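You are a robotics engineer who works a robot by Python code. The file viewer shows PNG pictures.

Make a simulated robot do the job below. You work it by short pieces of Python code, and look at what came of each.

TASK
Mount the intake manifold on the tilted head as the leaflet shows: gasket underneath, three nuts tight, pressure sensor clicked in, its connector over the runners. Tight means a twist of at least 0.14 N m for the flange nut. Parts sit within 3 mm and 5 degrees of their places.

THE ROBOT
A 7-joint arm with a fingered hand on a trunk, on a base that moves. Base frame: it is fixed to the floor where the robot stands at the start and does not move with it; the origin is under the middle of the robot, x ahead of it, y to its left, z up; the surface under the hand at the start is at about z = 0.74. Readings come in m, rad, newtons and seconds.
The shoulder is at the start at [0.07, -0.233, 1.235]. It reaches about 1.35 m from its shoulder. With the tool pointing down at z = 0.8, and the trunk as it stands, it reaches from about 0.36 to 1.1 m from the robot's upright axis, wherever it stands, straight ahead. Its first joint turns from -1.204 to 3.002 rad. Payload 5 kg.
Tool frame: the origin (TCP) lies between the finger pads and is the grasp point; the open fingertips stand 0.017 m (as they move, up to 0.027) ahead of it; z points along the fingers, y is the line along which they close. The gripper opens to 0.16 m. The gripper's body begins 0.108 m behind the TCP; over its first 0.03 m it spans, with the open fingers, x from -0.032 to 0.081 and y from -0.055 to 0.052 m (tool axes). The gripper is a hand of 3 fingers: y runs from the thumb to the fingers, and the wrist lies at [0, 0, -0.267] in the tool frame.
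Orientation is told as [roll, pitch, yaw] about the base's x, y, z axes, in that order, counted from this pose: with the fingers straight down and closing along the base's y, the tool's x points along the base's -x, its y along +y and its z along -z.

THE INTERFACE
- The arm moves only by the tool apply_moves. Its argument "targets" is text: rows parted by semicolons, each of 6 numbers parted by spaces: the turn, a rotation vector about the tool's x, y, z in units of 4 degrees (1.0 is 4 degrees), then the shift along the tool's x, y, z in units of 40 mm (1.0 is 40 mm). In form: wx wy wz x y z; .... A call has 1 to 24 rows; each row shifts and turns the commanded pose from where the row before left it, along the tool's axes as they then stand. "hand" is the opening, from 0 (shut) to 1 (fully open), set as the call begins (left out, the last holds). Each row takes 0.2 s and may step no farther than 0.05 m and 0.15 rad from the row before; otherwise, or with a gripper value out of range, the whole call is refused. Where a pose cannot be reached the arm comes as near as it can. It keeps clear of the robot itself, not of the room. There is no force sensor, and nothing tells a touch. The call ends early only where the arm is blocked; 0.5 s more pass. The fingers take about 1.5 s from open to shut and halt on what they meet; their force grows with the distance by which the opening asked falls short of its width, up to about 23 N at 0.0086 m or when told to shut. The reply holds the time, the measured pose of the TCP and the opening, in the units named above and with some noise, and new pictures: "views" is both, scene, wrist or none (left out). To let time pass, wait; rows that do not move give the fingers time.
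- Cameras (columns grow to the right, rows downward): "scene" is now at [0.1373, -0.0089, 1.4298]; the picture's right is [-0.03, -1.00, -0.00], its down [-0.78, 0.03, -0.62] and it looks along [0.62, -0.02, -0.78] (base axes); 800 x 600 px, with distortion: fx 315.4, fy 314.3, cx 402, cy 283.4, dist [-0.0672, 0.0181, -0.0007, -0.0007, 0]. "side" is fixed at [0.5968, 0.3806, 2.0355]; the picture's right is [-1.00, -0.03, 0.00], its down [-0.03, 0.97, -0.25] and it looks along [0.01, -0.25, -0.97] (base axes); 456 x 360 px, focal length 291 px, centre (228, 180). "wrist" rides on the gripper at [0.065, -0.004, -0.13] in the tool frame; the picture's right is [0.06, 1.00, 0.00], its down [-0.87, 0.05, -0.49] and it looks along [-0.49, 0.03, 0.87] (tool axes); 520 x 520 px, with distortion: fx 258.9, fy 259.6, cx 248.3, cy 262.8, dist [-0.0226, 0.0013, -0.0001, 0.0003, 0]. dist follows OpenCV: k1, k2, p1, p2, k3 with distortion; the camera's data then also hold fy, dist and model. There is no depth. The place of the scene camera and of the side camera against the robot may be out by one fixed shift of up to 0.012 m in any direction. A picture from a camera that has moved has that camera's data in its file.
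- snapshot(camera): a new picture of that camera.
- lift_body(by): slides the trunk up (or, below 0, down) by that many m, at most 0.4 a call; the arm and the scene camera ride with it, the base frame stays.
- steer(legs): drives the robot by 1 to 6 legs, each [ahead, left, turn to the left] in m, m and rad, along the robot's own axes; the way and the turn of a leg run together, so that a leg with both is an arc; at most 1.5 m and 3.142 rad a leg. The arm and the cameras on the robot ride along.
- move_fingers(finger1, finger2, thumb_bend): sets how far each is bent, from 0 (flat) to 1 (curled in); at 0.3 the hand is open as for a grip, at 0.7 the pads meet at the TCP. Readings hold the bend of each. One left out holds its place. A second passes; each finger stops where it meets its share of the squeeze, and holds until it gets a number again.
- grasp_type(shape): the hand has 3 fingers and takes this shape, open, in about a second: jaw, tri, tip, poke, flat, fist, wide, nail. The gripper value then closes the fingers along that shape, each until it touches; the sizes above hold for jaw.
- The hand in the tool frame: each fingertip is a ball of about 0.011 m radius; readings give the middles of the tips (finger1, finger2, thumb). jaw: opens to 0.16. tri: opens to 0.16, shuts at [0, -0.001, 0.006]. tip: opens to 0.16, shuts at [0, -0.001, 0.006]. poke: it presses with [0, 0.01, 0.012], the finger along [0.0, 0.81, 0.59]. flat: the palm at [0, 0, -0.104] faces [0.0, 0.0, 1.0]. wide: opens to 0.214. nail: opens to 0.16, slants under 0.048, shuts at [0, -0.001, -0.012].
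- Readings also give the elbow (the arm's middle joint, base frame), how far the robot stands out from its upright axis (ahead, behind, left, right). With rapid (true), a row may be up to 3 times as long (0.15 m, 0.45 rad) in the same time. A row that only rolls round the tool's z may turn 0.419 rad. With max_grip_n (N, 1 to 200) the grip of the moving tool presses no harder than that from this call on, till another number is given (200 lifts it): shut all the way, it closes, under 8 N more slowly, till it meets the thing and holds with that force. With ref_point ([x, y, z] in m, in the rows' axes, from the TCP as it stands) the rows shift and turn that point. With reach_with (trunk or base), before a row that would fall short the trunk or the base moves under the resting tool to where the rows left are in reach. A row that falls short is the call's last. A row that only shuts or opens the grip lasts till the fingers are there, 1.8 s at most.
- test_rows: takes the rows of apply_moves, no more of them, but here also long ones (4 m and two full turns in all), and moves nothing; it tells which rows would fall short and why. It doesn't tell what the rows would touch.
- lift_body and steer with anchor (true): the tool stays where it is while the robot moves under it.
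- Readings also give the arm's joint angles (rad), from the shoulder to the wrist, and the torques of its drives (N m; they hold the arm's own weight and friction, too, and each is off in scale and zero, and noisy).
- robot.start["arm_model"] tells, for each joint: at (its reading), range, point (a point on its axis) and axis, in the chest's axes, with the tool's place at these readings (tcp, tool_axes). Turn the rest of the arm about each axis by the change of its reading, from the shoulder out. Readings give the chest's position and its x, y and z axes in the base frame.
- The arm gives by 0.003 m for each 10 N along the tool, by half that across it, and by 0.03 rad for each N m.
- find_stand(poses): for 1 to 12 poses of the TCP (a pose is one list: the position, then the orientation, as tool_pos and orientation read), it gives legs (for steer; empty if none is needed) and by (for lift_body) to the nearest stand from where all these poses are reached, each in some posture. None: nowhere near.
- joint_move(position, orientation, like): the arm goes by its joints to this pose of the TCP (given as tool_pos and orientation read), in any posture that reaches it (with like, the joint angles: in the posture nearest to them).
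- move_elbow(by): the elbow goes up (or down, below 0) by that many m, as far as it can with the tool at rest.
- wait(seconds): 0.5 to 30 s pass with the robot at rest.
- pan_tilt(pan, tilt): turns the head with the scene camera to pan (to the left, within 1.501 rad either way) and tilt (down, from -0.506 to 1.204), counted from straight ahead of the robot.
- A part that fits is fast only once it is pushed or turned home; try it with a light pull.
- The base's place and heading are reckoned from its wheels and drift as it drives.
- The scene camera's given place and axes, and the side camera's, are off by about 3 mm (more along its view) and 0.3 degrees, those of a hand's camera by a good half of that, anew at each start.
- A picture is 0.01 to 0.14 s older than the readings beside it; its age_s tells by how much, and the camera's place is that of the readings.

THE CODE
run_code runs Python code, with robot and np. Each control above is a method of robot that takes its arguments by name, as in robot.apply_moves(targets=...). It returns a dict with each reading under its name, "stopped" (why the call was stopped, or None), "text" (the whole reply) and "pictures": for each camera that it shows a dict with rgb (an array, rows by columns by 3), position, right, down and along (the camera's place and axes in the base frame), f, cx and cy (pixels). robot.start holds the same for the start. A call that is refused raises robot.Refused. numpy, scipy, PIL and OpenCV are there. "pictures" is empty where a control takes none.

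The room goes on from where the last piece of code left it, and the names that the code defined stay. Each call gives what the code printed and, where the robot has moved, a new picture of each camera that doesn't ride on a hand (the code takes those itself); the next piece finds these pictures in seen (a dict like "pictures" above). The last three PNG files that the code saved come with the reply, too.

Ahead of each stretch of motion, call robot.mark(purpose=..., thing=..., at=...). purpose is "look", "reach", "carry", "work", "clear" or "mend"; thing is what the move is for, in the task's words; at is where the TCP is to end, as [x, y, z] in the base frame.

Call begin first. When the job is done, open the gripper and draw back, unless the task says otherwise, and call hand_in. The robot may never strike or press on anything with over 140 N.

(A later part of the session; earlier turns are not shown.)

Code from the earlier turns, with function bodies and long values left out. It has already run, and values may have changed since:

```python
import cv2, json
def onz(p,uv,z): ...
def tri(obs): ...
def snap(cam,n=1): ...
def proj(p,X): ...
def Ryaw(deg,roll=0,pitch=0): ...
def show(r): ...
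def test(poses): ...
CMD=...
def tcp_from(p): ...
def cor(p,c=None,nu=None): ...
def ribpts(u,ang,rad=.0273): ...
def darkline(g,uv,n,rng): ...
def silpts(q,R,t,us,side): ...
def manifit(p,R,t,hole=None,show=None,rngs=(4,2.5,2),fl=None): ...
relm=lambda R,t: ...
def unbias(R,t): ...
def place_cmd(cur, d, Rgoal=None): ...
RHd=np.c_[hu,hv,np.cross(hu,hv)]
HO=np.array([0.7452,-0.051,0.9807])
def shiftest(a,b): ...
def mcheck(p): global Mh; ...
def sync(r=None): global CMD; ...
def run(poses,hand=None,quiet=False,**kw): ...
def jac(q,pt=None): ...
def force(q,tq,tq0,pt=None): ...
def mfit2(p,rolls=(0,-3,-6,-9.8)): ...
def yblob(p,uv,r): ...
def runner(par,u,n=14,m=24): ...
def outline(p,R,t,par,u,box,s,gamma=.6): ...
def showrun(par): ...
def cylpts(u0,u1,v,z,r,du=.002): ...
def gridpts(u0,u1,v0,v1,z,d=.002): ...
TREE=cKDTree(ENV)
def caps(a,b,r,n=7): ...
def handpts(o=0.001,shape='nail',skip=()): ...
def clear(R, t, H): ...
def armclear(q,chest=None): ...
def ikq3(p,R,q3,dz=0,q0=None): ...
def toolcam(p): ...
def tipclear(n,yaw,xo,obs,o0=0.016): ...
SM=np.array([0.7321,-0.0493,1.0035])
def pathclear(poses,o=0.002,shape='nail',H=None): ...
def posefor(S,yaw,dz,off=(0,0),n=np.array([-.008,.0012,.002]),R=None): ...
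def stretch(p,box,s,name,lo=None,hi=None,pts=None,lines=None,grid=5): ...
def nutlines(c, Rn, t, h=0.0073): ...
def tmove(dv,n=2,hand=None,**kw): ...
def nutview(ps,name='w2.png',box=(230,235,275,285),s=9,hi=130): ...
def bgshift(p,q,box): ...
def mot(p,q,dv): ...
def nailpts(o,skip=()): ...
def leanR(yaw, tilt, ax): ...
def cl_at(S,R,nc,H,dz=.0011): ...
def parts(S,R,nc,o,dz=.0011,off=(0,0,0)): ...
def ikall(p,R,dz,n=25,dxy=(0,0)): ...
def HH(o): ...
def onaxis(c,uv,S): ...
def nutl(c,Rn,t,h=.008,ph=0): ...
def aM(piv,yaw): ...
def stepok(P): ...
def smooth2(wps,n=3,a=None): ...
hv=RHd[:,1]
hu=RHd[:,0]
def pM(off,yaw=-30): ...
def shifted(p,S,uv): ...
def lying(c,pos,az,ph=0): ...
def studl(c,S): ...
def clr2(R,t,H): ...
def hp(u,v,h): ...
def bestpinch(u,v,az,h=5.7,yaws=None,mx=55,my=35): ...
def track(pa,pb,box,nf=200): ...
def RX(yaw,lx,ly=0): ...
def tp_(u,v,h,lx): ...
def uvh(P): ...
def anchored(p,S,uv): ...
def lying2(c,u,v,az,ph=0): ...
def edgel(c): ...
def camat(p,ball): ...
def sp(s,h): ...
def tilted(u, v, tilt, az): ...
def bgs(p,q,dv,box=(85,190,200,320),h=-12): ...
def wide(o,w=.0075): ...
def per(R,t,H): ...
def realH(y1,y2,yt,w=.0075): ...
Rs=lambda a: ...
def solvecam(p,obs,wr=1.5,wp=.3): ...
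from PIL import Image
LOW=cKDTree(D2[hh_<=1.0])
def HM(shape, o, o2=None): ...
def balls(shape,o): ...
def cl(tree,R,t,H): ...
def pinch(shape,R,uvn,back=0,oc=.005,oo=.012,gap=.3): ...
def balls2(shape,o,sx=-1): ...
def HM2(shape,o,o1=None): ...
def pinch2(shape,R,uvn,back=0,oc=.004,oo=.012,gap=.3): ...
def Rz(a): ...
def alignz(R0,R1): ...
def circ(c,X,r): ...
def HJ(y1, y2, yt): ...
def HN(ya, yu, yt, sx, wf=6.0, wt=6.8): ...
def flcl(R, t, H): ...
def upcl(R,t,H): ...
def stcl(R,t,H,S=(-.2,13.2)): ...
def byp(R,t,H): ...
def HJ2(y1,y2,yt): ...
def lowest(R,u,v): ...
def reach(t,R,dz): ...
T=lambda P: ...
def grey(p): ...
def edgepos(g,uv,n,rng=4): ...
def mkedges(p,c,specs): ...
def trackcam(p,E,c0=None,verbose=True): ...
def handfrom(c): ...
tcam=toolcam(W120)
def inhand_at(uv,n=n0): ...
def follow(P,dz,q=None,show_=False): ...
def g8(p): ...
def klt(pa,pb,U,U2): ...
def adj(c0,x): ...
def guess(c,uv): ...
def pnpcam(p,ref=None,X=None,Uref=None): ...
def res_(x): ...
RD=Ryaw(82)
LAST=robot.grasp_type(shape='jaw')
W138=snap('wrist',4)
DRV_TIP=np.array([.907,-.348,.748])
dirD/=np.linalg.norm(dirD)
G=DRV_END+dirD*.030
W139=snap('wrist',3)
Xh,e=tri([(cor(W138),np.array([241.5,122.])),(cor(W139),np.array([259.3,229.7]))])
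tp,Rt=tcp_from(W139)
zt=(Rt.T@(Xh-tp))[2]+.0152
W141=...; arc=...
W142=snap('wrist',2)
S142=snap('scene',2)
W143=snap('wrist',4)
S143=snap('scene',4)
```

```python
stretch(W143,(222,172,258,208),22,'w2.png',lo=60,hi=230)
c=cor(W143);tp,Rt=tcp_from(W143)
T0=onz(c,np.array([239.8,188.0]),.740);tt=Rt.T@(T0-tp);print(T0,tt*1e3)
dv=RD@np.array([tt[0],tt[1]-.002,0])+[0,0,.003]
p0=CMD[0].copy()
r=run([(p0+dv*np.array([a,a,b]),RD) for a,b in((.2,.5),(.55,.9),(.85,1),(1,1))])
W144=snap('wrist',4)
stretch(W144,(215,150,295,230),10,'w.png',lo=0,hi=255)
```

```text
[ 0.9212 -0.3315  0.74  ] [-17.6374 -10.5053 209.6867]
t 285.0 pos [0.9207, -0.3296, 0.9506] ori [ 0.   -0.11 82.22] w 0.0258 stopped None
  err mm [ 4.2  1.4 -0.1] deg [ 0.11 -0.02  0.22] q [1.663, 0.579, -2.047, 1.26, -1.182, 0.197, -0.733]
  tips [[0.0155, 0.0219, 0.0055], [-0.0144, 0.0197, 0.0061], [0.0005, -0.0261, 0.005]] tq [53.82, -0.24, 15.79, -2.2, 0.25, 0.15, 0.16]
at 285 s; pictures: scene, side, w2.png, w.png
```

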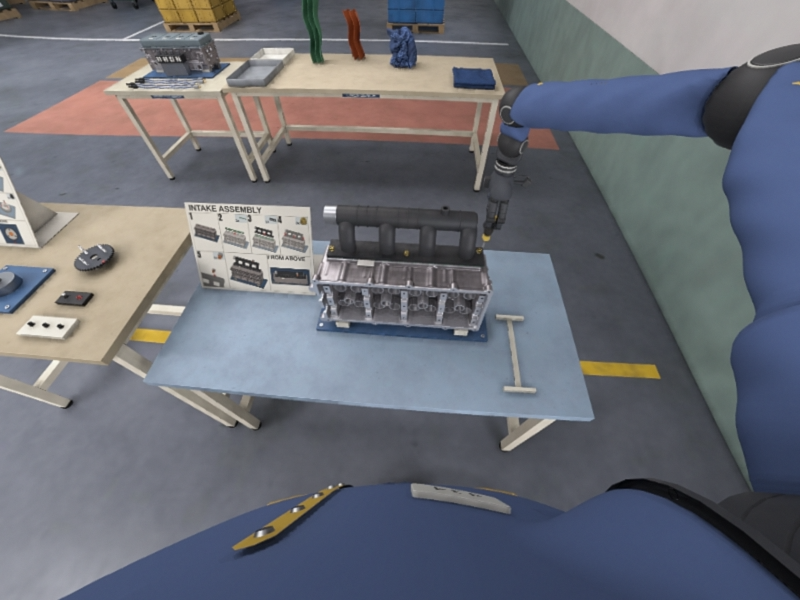

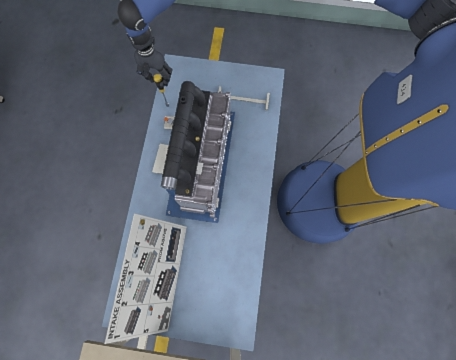

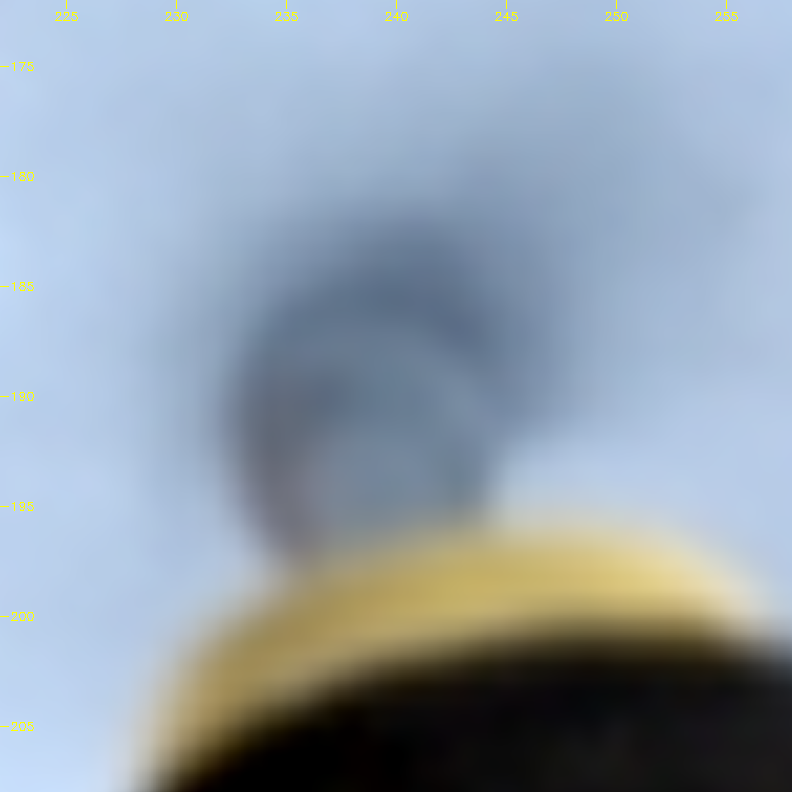

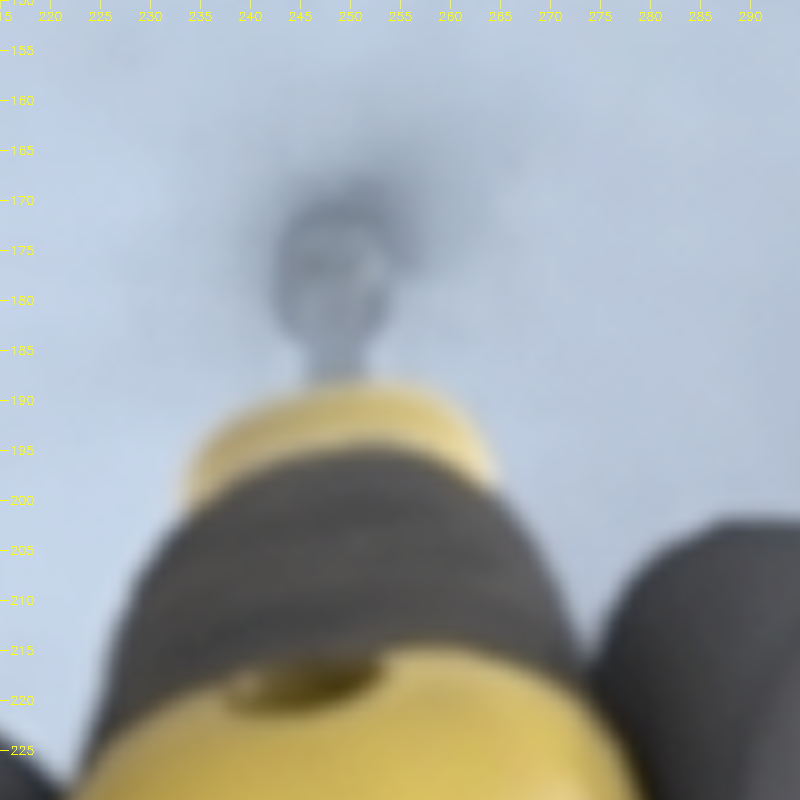

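```python
r=run([(CMD[0].copy(),RD)],hand=0,max_grip_n=14)
W145=snap('wrist',4);print(bgshift(W144,W145,(230,165,268,200)))
TIP=np.array([-.0003,-.0003,.2103])
qn=np.array(LAST['joint angles'])
NM=SM+[0,0,.0042]  # nut top
OFF6=np.array([-.004,0,.002])
for yaw in(150,165,180):
    R=Ryaw(yaw);hov=NM+[0,0,.014]-R[:,0]*.017-R@TIP+OFF6
    P=smooth2([(np.array([.90,-.345,1.08]),Ryaw(95)),(np.array([.78,-.335,1.235]),Ryaw(115)),(np.array([.675,-.22,1.25]),Ryaw(yaw-20)),(np.array([.685,-.085,1.245]),Ryaw(yaw-4)),(hov,R)],12)
    F=follow(P,.2);print(yaw,len(P),F[-1][0].round(2),max(f[1] for f in F))
def drvpts():
    return np.vstack([np.c_[np.zeros((8,2)),np.linspace(-.005,.075,8),np.full(8,.017)],np.c_[np.zeros((14,2)),np.linspace(.09,.203,14),np.full(14,.0073)]])
HD=np.c_[drvpts(),np.zeros(22)]
print([(upcl(R,p-OFF6,HD)[0],round(float(cl(LOW,R,p-OFF6,HD)[0]))) for p,R in P])
```

```text
t 285.7 pos [0.9204, -0.3292, 0.9505] ori [ 0.   -0.23 82.22] w 0.024 stopped None
  err mm [ 3.9  1.8 -0.2] deg [ 0.23 -0.03  0.22] q [1.663, 0.579, -2.047, 1.262, -1.182, 0.195, -0.731]
  tips [[0.0155, 0.0219, 0.0055], [-0.0143, 0.0159, 0.0043], [-0.0002, -0.0234, 0.0041]] tq [53.71, -1.46, 15.61, -2.93, 0.19, 0.28, 0.09]
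(array([ 0.41, -0.43]), 0.996)
150 20 [ 2.2   0.37 -2.1   1.88 -1.12  0.47 -1.15] 6.773812079949905e-16
165 20 [ 2.2   0.37 -2.11  1.89 -1.12  0.46 -1.42] 7.326822893088208e-16
180 22 [ 2.2   0.38 -2.11  1.9  -1.12  0.46 -1.68] 7.08949623885758e-16
[(175.5, 166), (167.1, 164), (155.5, 162), (143.4, 159), (136.4, 153), (123.9, 146), (106.6, 124), (97.1, 99), (90.7, 84), (87.5, 76), (80.8, 67), (69.1, 60), (55.9, 50), (43.3, 43), (34.9, 44), (30.1, 46), (35.1, 47), (43.2, 47), (32.8, 44), (32.2, 37), (32.0, 29), (33.2, 27)]
at 286 s; pictures: scene, side
```

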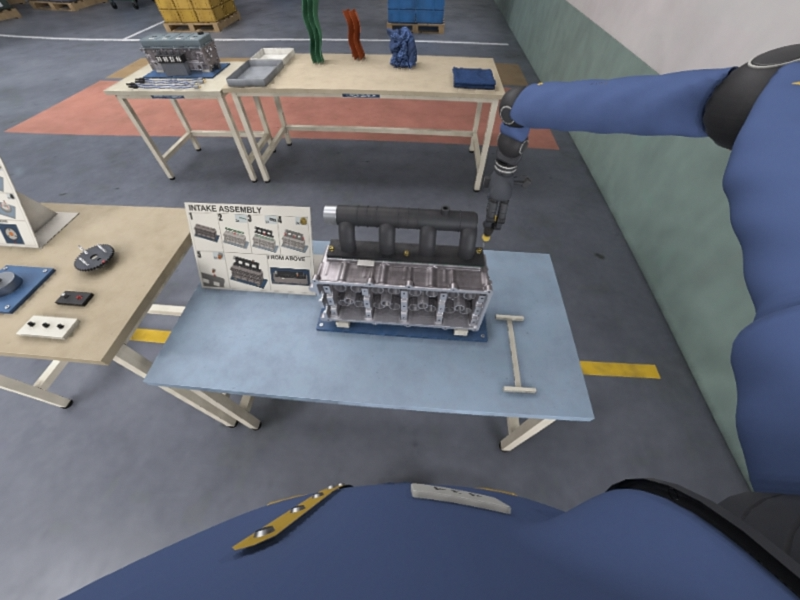

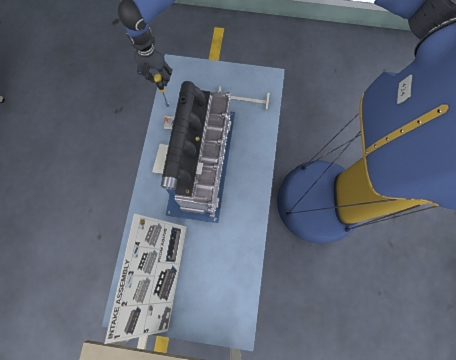

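```python
W146=snap('wrist',3);S146=snap('scene',2)
Image.fromarray(cv2.resize(W146['rgb'].astype(np.uint8),None,fx=2,fy=2,interpolation=cv2.INTER_CUBIC)).save('a.png')
Image.fromarray(cv2.resize(S146['rgb'].astype(np.uint8),None,fx=1.6,fy=1.6,interpolation=cv2.INTER_CUBIC)).save('b.png')
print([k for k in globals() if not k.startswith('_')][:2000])
print(HD.shape, HD[:,:3].min(0),HD[:,:3].max(0))
```

```text
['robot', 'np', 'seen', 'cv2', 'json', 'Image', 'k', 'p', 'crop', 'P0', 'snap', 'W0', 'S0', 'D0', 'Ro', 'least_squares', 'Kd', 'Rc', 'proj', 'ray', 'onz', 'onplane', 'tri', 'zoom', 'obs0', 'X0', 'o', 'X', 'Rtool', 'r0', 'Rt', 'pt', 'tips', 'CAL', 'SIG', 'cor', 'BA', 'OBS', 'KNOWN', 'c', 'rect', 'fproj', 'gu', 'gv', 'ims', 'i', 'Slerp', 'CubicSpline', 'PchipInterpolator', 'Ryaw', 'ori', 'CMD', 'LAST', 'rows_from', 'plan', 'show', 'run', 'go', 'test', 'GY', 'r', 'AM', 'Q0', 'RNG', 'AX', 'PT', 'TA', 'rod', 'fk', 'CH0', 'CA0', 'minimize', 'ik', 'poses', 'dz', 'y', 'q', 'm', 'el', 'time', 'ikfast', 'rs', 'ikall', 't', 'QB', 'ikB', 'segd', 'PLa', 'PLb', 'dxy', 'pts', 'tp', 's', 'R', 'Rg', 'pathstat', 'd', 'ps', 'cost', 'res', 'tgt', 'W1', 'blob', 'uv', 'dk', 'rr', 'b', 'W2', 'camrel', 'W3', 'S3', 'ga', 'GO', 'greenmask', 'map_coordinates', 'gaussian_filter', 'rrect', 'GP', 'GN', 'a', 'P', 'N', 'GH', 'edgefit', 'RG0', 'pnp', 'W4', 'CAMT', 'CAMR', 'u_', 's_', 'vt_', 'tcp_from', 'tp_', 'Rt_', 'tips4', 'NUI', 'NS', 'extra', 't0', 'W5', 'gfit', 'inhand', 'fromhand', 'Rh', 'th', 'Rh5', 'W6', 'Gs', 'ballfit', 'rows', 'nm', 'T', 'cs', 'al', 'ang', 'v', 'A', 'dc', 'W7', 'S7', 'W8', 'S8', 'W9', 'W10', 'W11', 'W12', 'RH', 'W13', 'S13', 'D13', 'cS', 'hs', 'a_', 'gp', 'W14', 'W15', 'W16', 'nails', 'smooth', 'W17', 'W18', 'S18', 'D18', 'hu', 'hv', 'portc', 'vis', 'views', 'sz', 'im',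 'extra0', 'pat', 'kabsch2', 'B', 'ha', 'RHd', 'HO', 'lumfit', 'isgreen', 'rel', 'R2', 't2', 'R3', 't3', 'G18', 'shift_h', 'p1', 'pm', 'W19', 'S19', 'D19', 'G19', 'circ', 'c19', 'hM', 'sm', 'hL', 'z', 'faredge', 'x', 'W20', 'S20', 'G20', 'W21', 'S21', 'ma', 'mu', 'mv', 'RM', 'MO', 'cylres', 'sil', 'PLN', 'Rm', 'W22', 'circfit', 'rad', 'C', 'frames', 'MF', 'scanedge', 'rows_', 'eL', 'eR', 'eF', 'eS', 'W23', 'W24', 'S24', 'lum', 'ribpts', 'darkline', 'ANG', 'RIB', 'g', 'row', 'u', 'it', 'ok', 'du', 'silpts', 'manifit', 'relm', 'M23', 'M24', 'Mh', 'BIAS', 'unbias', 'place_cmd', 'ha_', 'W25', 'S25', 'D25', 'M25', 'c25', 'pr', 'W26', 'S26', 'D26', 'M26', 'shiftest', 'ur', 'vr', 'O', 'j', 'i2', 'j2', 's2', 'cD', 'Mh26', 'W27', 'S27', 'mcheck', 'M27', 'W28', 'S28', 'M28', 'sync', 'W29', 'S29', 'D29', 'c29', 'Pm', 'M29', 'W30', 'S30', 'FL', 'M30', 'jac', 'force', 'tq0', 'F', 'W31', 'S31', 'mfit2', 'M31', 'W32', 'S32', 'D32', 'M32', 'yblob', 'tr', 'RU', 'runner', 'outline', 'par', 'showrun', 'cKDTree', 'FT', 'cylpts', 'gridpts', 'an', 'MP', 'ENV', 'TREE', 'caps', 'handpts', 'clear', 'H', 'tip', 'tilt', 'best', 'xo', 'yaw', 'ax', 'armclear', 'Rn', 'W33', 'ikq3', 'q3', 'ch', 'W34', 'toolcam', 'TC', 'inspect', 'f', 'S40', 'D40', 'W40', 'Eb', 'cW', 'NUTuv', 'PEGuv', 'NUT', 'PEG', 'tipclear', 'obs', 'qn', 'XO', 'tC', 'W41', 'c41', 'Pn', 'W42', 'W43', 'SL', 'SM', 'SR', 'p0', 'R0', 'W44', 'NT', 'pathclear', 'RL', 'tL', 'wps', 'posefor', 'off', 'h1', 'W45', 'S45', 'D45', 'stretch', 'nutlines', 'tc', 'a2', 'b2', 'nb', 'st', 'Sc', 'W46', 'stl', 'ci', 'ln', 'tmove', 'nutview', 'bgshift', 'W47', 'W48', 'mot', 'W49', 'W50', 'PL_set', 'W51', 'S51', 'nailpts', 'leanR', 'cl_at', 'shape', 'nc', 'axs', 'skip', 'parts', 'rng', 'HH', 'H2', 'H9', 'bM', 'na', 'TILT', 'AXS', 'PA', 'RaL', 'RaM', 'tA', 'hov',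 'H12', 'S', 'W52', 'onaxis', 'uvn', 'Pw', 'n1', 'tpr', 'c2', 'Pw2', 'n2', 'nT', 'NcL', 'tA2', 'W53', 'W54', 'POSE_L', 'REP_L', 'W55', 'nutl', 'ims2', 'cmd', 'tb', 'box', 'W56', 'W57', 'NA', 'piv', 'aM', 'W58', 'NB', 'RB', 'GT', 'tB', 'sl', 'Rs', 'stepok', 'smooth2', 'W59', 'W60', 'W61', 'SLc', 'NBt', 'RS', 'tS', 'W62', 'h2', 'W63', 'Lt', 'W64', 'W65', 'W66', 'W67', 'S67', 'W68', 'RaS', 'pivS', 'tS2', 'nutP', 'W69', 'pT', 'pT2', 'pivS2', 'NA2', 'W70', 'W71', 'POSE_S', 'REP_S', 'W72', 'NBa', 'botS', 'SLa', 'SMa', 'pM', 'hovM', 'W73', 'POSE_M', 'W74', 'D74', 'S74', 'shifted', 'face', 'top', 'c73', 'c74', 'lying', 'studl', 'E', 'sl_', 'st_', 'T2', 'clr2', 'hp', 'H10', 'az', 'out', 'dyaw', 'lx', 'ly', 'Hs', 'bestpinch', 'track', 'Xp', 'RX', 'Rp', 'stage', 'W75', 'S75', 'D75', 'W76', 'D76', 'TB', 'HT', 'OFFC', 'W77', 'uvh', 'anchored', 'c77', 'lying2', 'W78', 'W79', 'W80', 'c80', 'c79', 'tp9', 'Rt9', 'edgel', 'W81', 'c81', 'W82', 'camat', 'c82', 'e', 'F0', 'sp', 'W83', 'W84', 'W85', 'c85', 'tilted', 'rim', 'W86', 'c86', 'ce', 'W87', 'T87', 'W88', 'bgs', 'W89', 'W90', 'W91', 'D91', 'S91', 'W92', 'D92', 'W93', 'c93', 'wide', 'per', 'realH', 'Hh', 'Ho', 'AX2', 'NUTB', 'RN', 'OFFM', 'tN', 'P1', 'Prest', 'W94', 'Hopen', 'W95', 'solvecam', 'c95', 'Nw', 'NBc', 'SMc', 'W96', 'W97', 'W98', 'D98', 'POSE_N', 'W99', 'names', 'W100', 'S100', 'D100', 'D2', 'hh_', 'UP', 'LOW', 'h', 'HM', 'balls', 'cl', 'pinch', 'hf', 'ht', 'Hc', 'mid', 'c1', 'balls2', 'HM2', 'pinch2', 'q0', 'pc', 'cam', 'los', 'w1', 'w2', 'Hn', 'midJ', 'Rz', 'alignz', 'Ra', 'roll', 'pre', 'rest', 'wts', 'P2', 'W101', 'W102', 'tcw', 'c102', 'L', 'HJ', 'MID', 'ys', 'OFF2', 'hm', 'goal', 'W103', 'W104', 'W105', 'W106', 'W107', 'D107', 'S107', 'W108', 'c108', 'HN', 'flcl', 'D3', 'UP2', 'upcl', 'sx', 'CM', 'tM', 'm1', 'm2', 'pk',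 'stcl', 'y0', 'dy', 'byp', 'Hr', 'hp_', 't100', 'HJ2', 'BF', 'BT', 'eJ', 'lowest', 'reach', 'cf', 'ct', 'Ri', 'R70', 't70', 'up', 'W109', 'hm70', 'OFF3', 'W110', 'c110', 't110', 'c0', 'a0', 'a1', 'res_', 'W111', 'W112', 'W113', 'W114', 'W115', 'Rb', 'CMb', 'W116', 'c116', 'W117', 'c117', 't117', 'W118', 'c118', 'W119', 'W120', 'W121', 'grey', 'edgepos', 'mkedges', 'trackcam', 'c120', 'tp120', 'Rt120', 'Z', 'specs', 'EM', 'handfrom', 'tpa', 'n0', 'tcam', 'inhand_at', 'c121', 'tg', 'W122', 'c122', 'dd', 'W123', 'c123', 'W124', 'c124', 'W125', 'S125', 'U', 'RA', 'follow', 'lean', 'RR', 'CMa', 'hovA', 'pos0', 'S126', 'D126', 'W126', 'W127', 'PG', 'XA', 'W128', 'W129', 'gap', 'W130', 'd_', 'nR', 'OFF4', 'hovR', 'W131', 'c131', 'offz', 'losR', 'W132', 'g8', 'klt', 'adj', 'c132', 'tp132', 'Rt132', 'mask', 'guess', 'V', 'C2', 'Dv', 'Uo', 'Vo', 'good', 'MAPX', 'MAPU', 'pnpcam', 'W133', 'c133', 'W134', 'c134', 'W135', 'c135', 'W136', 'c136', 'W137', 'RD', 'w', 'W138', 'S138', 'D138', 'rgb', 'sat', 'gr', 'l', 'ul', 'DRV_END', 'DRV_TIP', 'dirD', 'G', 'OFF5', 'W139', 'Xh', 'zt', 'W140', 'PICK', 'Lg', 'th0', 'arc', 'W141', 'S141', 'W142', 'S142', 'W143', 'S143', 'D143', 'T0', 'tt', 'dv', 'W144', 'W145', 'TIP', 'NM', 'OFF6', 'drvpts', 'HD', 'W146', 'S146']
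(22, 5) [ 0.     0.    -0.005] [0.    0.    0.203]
at 286 s; pictures: a.png, b.png
```

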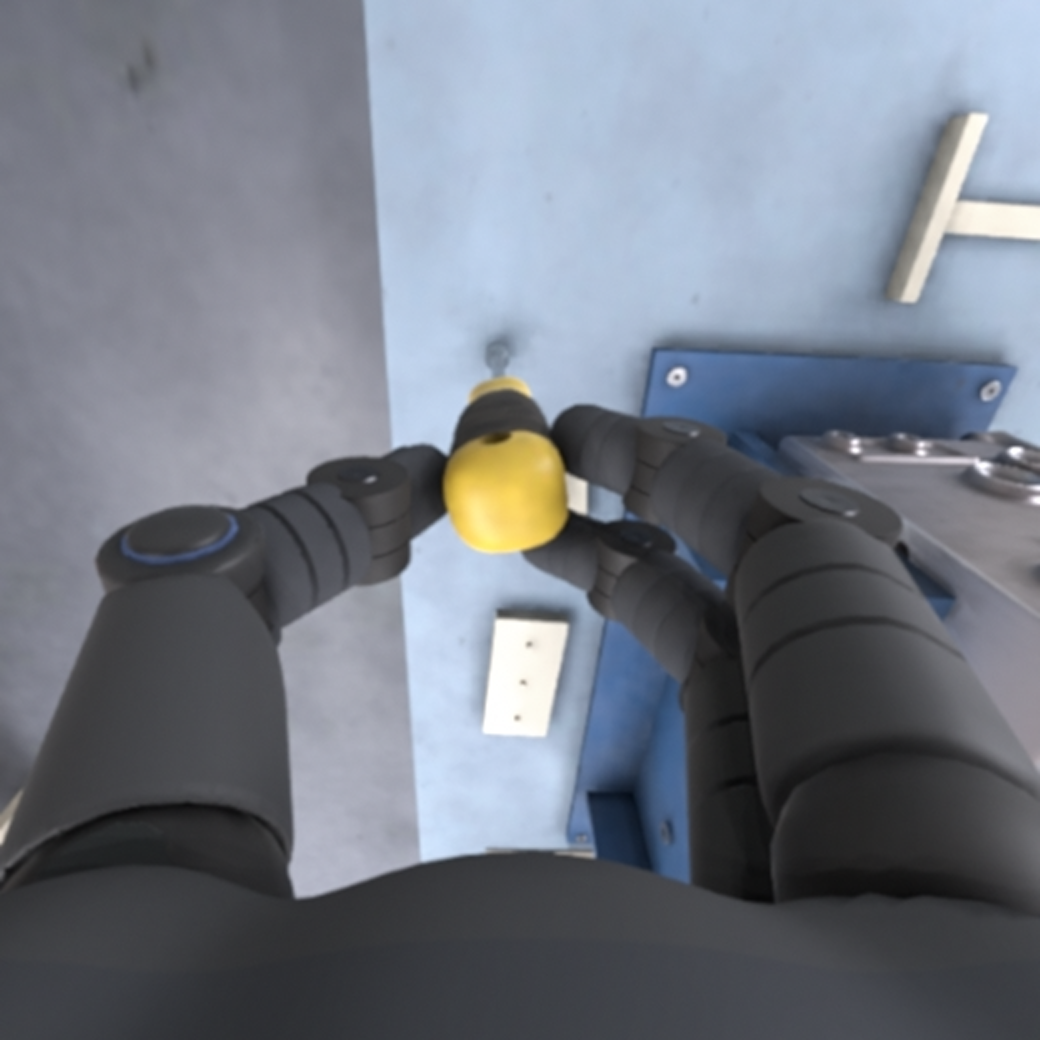

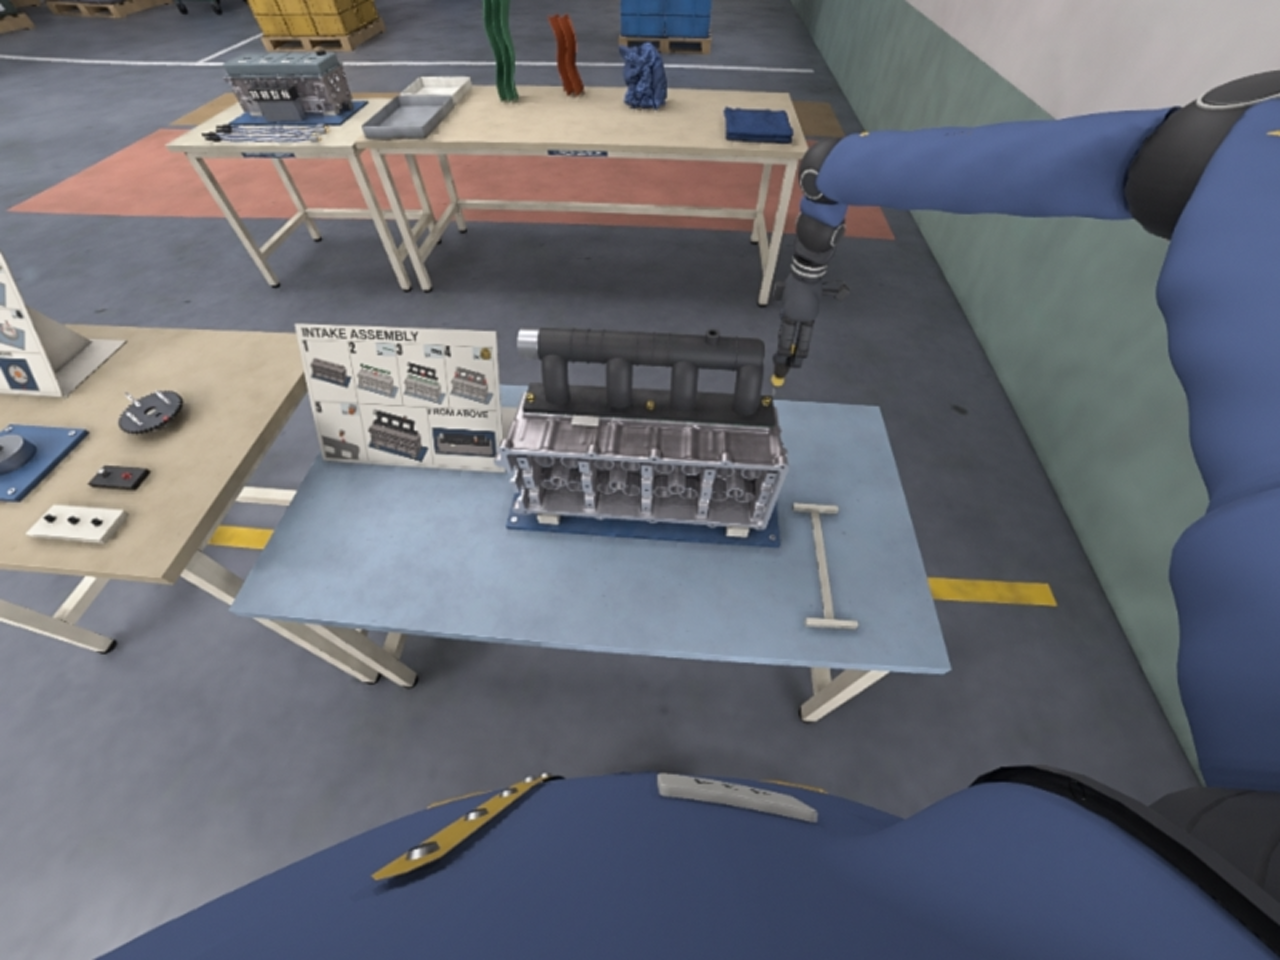

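```python
print(RHd,HO,hu,hv)
S146=snap('scene',8)
stretch(S146,(180,195,320,300),9,'a.png',grid=1000)
qn=np.array(LAST['joint angles'])
NM=SM+[0,0,.0042]
for yaw in (180,200,220):
    R=Ryaw(yaw);hov=NM+[0,0,.014]-R[:,0]*.017-R@TIP+OFF6
    wps=[((.90,-.345,1.08),Ryaw(95)),((.78,-.335,1.235),Ryaw(115+ (yaw-180)*.3)),((.675,-.22,1.25),Ryaw(yaw-25)),((.685,-.085,1.245),Ryaw(yaw-4)),(hov,R)]
    wps=[(np.array(a),b) for a,b in wps]
    P=smooth2(wps,22)
    o=follow(P,.2)
    print(yaw,len(P),hov,o[-1][0].round(2),max(x[1] for x in o),min(x[2] for x in o))
    print([ (round(cl(TREE,R_,p_,HD)[0]),) for p_,R_ in P])
    print(R[:,0])
```

```text
[[-0.1123 -0.9937 -0.    ]
 [-0.9937  0.1123  0.    ]
 [ 0.      0.     -1.    ]] [ 0.7452 -0.051   0.9807] [-0.1123 -0.9937  0.    ] [-0.9937  0.1123  0.    ]
180 22 [ 0.7114 -0.0496  1.234 ] [ 2.2   0.38 -2.11  1.9  -1.12  0.46 -1.68] 5.70280620890707e-16 0.17525080225452286
[(162,), (160,), (153,), (141,), (134,), (124,), (108,), (98,), (86,), (78,), (70,), (62,), (52,), (45,), (38,), (34,), (42,), (45,), (37,), (36,), (32,), (29,)]
[ 1. -0.  0.]
200 24 [ 0.7125 -0.0553  1.234 ] [ 2.2   0.39 -2.12  1.9  -1.12  0.46 -2.04] 5.95325735768258e-16 0.1752507550223696
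[(162,), (160,), (153,), (141,), (134,), (124,), (107,), (97,), (85,), (78,), (72,), (67,), (62,), (55,), (48,), (44,), (38,), (34,), (39,), (47,), (37,), (34,), (30,), (29,)]
[0.9397 0.342  0.    ]
220 26 [ 0.7155 -0.0603  1.234 ] [ 2.21  0.39 -2.13  1.89 -1.11  0.47 -2.39] 5.685219516131861e-16 0.17525210100578242
[(162,), (160,), (153,), (141,), (134,), (123,), (106,), (96,), (84,), (78,), (73,), (69,), (66,), (61,), (56,), (51,), (46,), (43,), (38,), (34,), (39,), (47,), (37,), (33,), (26,), (24,)]
[0.766  0.6428 0.    ]
at 286 s; pictures: a.png
```

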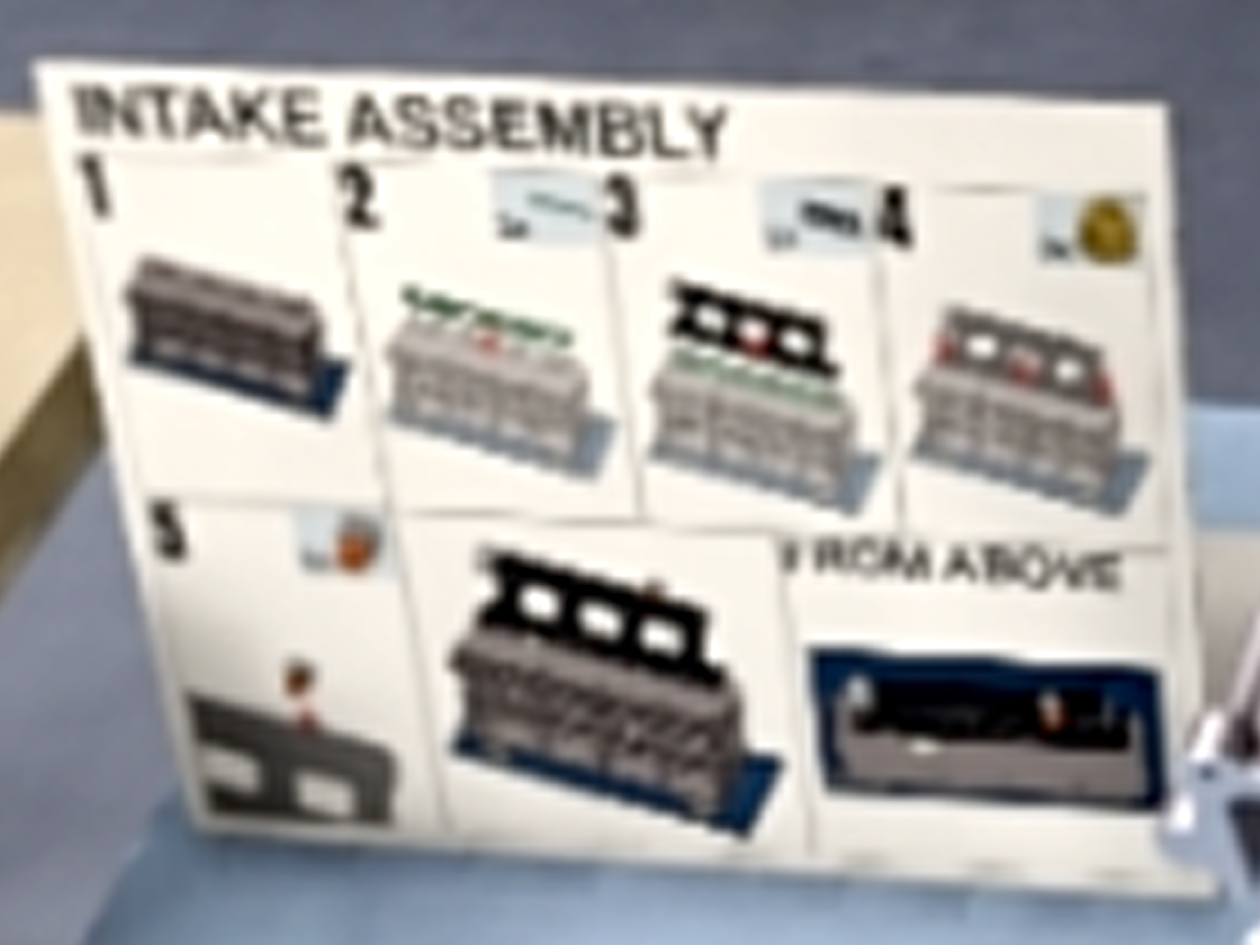

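```python
yaw=230
R=Ryaw(yaw);hov=NM+[0,0,.012]-R[:,0]*.016-R@TIP+OFF6
wps=[((.90,-.345,1.08),Ryaw(100)),((.78,-.335,1.235),Ryaw(135)),((.675,-.22,1.25),Ryaw(yaw-35)),((.69,-.095,1.247),Ryaw(yaw-5)),(hov,R)]
wps=[(np.array(a),b) for a,b in wps]
P=smooth2(wps,24)
o=follow(P,.2)
print(len(P),hov,o[-1][0].round(2),max(x[1] for x in o),min(x[2] for x in o))
cc=[round(cl(TREE,R_,p_,HD)[0]) for p_,R_ in P];print(cc)
r=test(P)
if min(cc)>18 and len(P)<=30:
    robot.mark(purpose='carry',thing='nut driver to the middle nut',at=[float(x) for x in hov])
    r=run(P)
    W147=snap('wrist',6);S147=snap('scene',4)
    Image.fromarray(cv2.resize(W147['rgb'].astype(np.uint8),None,fx=2,fy=2,interpolation=cv2.INTER_CUBIC)).save('a.png')
    stretch(W147,(220,135,280,195),16,'b.png')
```

```text
25 [ 0.7182 -0.0615  1.232 ] [ 2.22  0.38 -2.15  1.89 -1.09  0.47 -2.57] 6.180557816364012e-16 0.1752713547498644
[162, 160, 151, 140, 133, 121, 104, 96, 83, 77, 71, 66, 60, 53, 47, 43, 38, 35, 35, 44, 43, 32, 25, 21, 22]
Traceback (most recent call last):
  File "code250", line 9, in <module>
    r=test(P)
  File "code10", line 52, in test
    r=robot.test_rows(targets='; '.join(rows_from(poses)));print(r['text']);return r
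Refused: the rows must be a list of 1 to 24 entries
at 286 s; pictures: none, as the robot has not moved
```

```python
wps=[((.90,-.345,1.08),Ryaw(112)),((.78,-.335,1.235),Ryaw(155)),((.675,-.22,1.25),Ryaw(yaw-35)),((.69,-.095,1.247),Ryaw(yaw-6)),(hov,R)]
wps=[(np.array(a),b) for a,b in wps]
P=smooth2(wps,23)
o=follow(P,.2)
print(len(P),hov,o[-1][0].round(2),max(x[1] for x in o),min(x[2] for x in o))
cc=[round(cl(TREE,R_,p_,HD)[0]) for p_,R_ in P];print(cc)
if min(cc)>18 and len(P)<=24:
    r=test(P)
    robot.mark(purpose='carry',thing='nut driver to the middle nut',at=[float(x) for x in hov])
    r=run(P)
    W147=snap('wrist',6);S147=snap('scene',4)
    Image.fromarray(cv2.resize(W147['rgb'].astype(np.uint8),None,fx=2,fy=2,interpolation=cv2.INTER_CUBIC)).save('a.png')
    stretch(W147,(220,135,280,195),16,'b.png')
```

```text
23 [ 0.7182 -0.0615  1.232 ] [ 2.22  0.38 -2.15  1.89 -1.09  0.47 -2.57] 8.723071052745638e-16 0.17442715412529414
[162, 160, 156, 145, 137, 132, 121, 108, 99, 89, 80, 72, 62, 51, 41, 36, 34, 42, 46, 32, 25, 21, 22]
every row is in reach
fingertips at the last pose, as now bent (base frame): [[0.747, -0.065, 1.224], [0.723, -0.084, 1.226], [0.702, -0.047, 1.226]]
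t 290.8 pos [0.7218, -0.0633, 1.2303] ori [  -0.11    0.34 -129.83] w 0.0222 stopped None
  err mm [ 3.6 -1.8 -1.7] deg [ 0.34 -0.13  0.17] q [2.183, 0.407, -2.091, 1.897, -1.147, 0.44, -2.578]
  tips [[0.0154, 0.0227, 0.0065], [-0.0151, 0.0155, 0.0039], [0.0, -0.0229, 0.005]] tq [47.48, -0.78, 17.41, -7.03, 0.21, 0.1, 0.11]
at 291 s; pictures: scene, side, a.png, b.png
```

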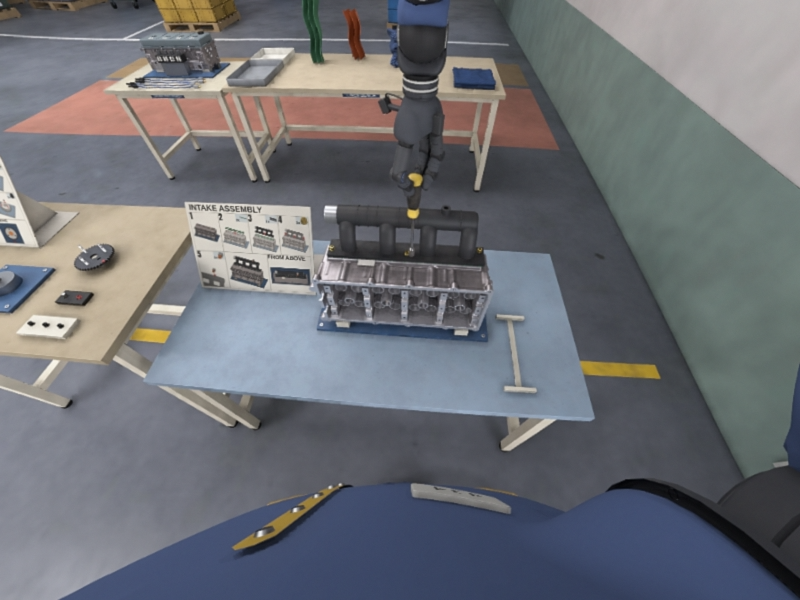

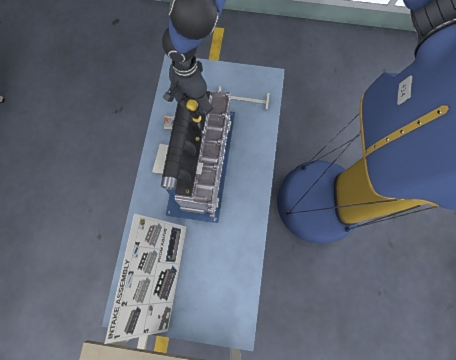

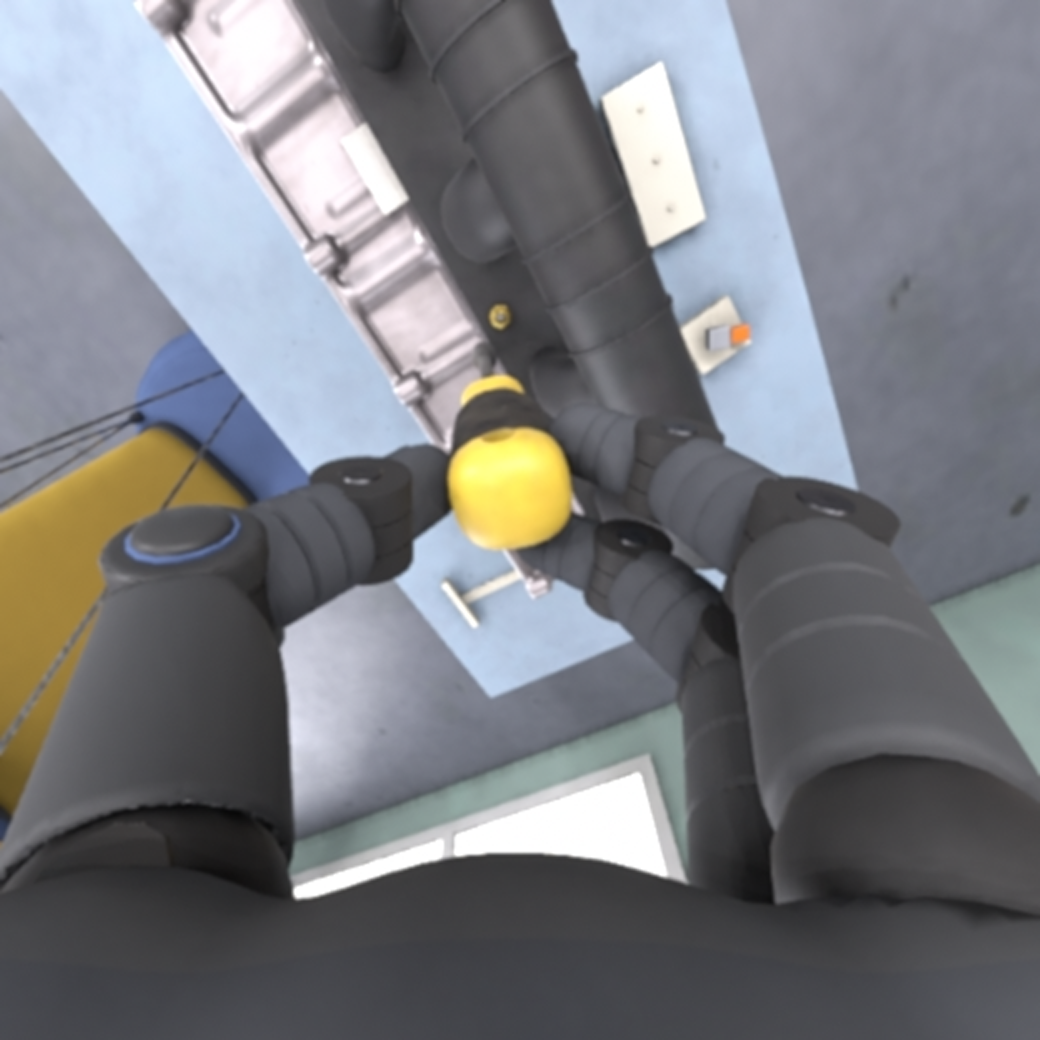

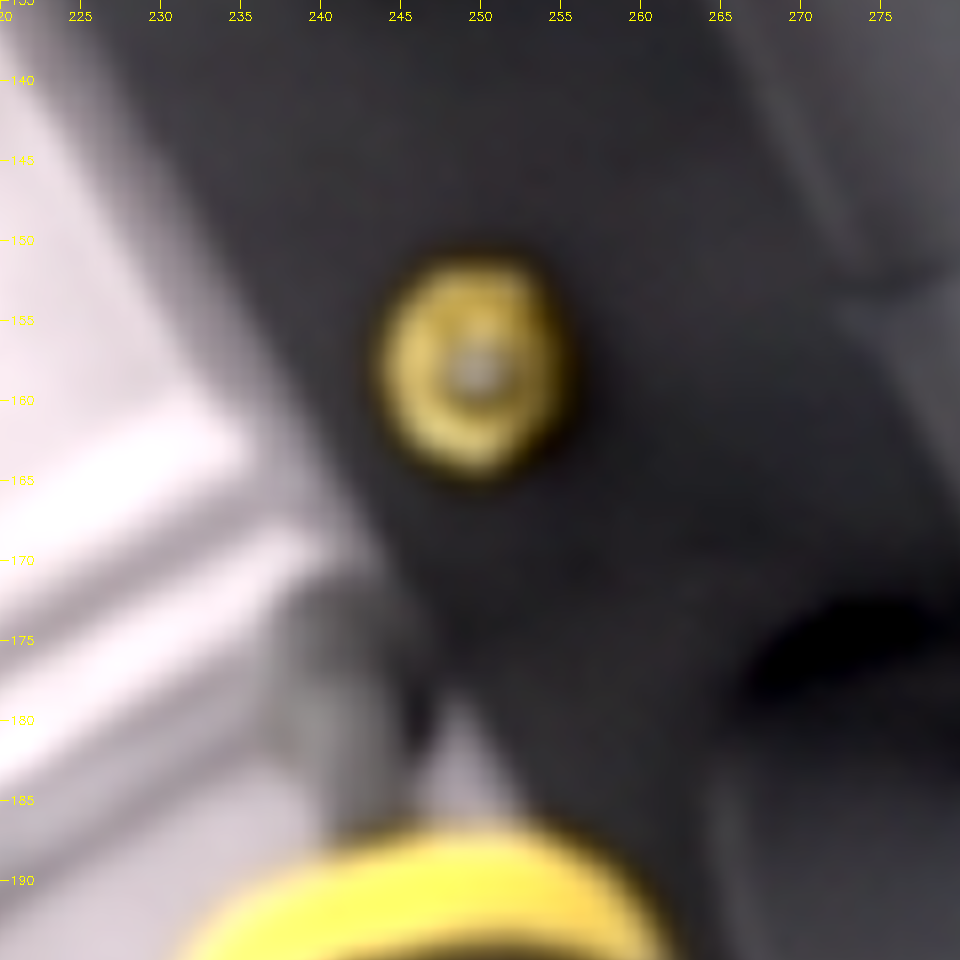

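```python
W148=snap('wrist',12)
print({k:(v if k!='rgb' else None) for k,v in W148.items()})
a=stretch(W147,(225,160,270,200),12,None,lo=20,hi=200);b=stretch(W148,(225,160,270,200),12,None,lo=20,hi=200)
Image.fromarray(np.hstack([a,b])).save('a.png')
a=stretch(W146,(205,160,305,290),6,None,lo=0,hi=230,grid=10);b=stretch(W148,(205,160,305,290),6,None,lo=0,hi=230,grid=10)
Image.fromarray(np.hstack([a,b])).save('b.png')
stretch(S147,(390,165,440,270),10,'c.png')
r=robot.snapshot(camera='wrist');print({k:v for k,v in r.items() if k not in('pictures','text')})
print(tcam if not callable(tcam) else 'f', toolcam)
```

```text
{'position': array([ 0.7592, -0.0125,  1.3585]), 'right': array([ 0.8076, -0.5898, -0.0017]), 'down': array([-0.515 , -0.7067,  0.4851]), 'along': array([-0.2873, -0.3909, -0.8745]), 'f': 258.9, 'cx': 248.3, 'cy': 262.8, 'fy': 259.6, 'dist': array([-0.0226,  0.0013, -0.0001,  0.0003,  0.    ]), 'model': 'radial', 'age_s': 0.045, 'rgb': None, 'read': {'stopped': None, 'taken': ''}, 'cam': 'wrist'}
{'stopped': None, 'taken': ''}
{'f': 258.9, 'fy': 259.6, 'cx': 248.3, 'cy': 262.8, 'dist': array([-0.0226,  0.0013, -0.0001,  0.0003,  0.    ]), 'rgb': array([[[ 77,  76,  79],
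        [ 77,  75,  80],
        [ 76,  75,  80],
        ...,
        [ 95,  96, 101],
        [ 94,  96, 100],
        [ 94,  95,  99]],

       [[ 77,  75,  79],
        [ 76,  75,  79],
        [ 76,  75,  79],
        ...,
        [ 94,  96, 101],
        [ 94,  95,  99],
        [ 93,  95,  99]],

       [[ 77,  76,  80],
        [ 76,  75,  79],
        [ 76,  75,  79],
        ...,
        [ 94,  95, 101],
        [ 94,  95, 100],
        [ 94,  95, 100]],

       ...,

       [[ 87,  89,  95],
        [ 87,  89,  95],
        [ 88,  89,  95],
        ...,
        [ 92,  93, 100],
        [ 93,  94, 101],
        [ 92,  93, 100]],

       [[ 87,  89,  95],
        [ 87,  89,  95],
        [ 87,  89,  95],
        ...,
        [ 92,  93, 100],
        [ 93,  93, 100],
        [ 92,  93, 100]],

       [[ 88,  89,  95],
        [ 88,  90,  96],
        [ 88,  90,  96],
        ...,
        [ 93,  94, 100],
        [ 92,  93, 100],
        [ 93,  94, 101]]], shape=(520, 520, 3), dtype=uint8), 'position': array([ 0.0642, -0.004 , -0.1306]), 'right': array([0.0608, 0.9982, 0.0011]), 'down': array([-0.8684,  0.0534, -0.4929]), 'along': array([-0.492 ,  0.029 ,  0.8701])} <function toolcam at 0x7fc67dfb9f80>
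at 291 s; pictures: a.png, b.png, c.png
```

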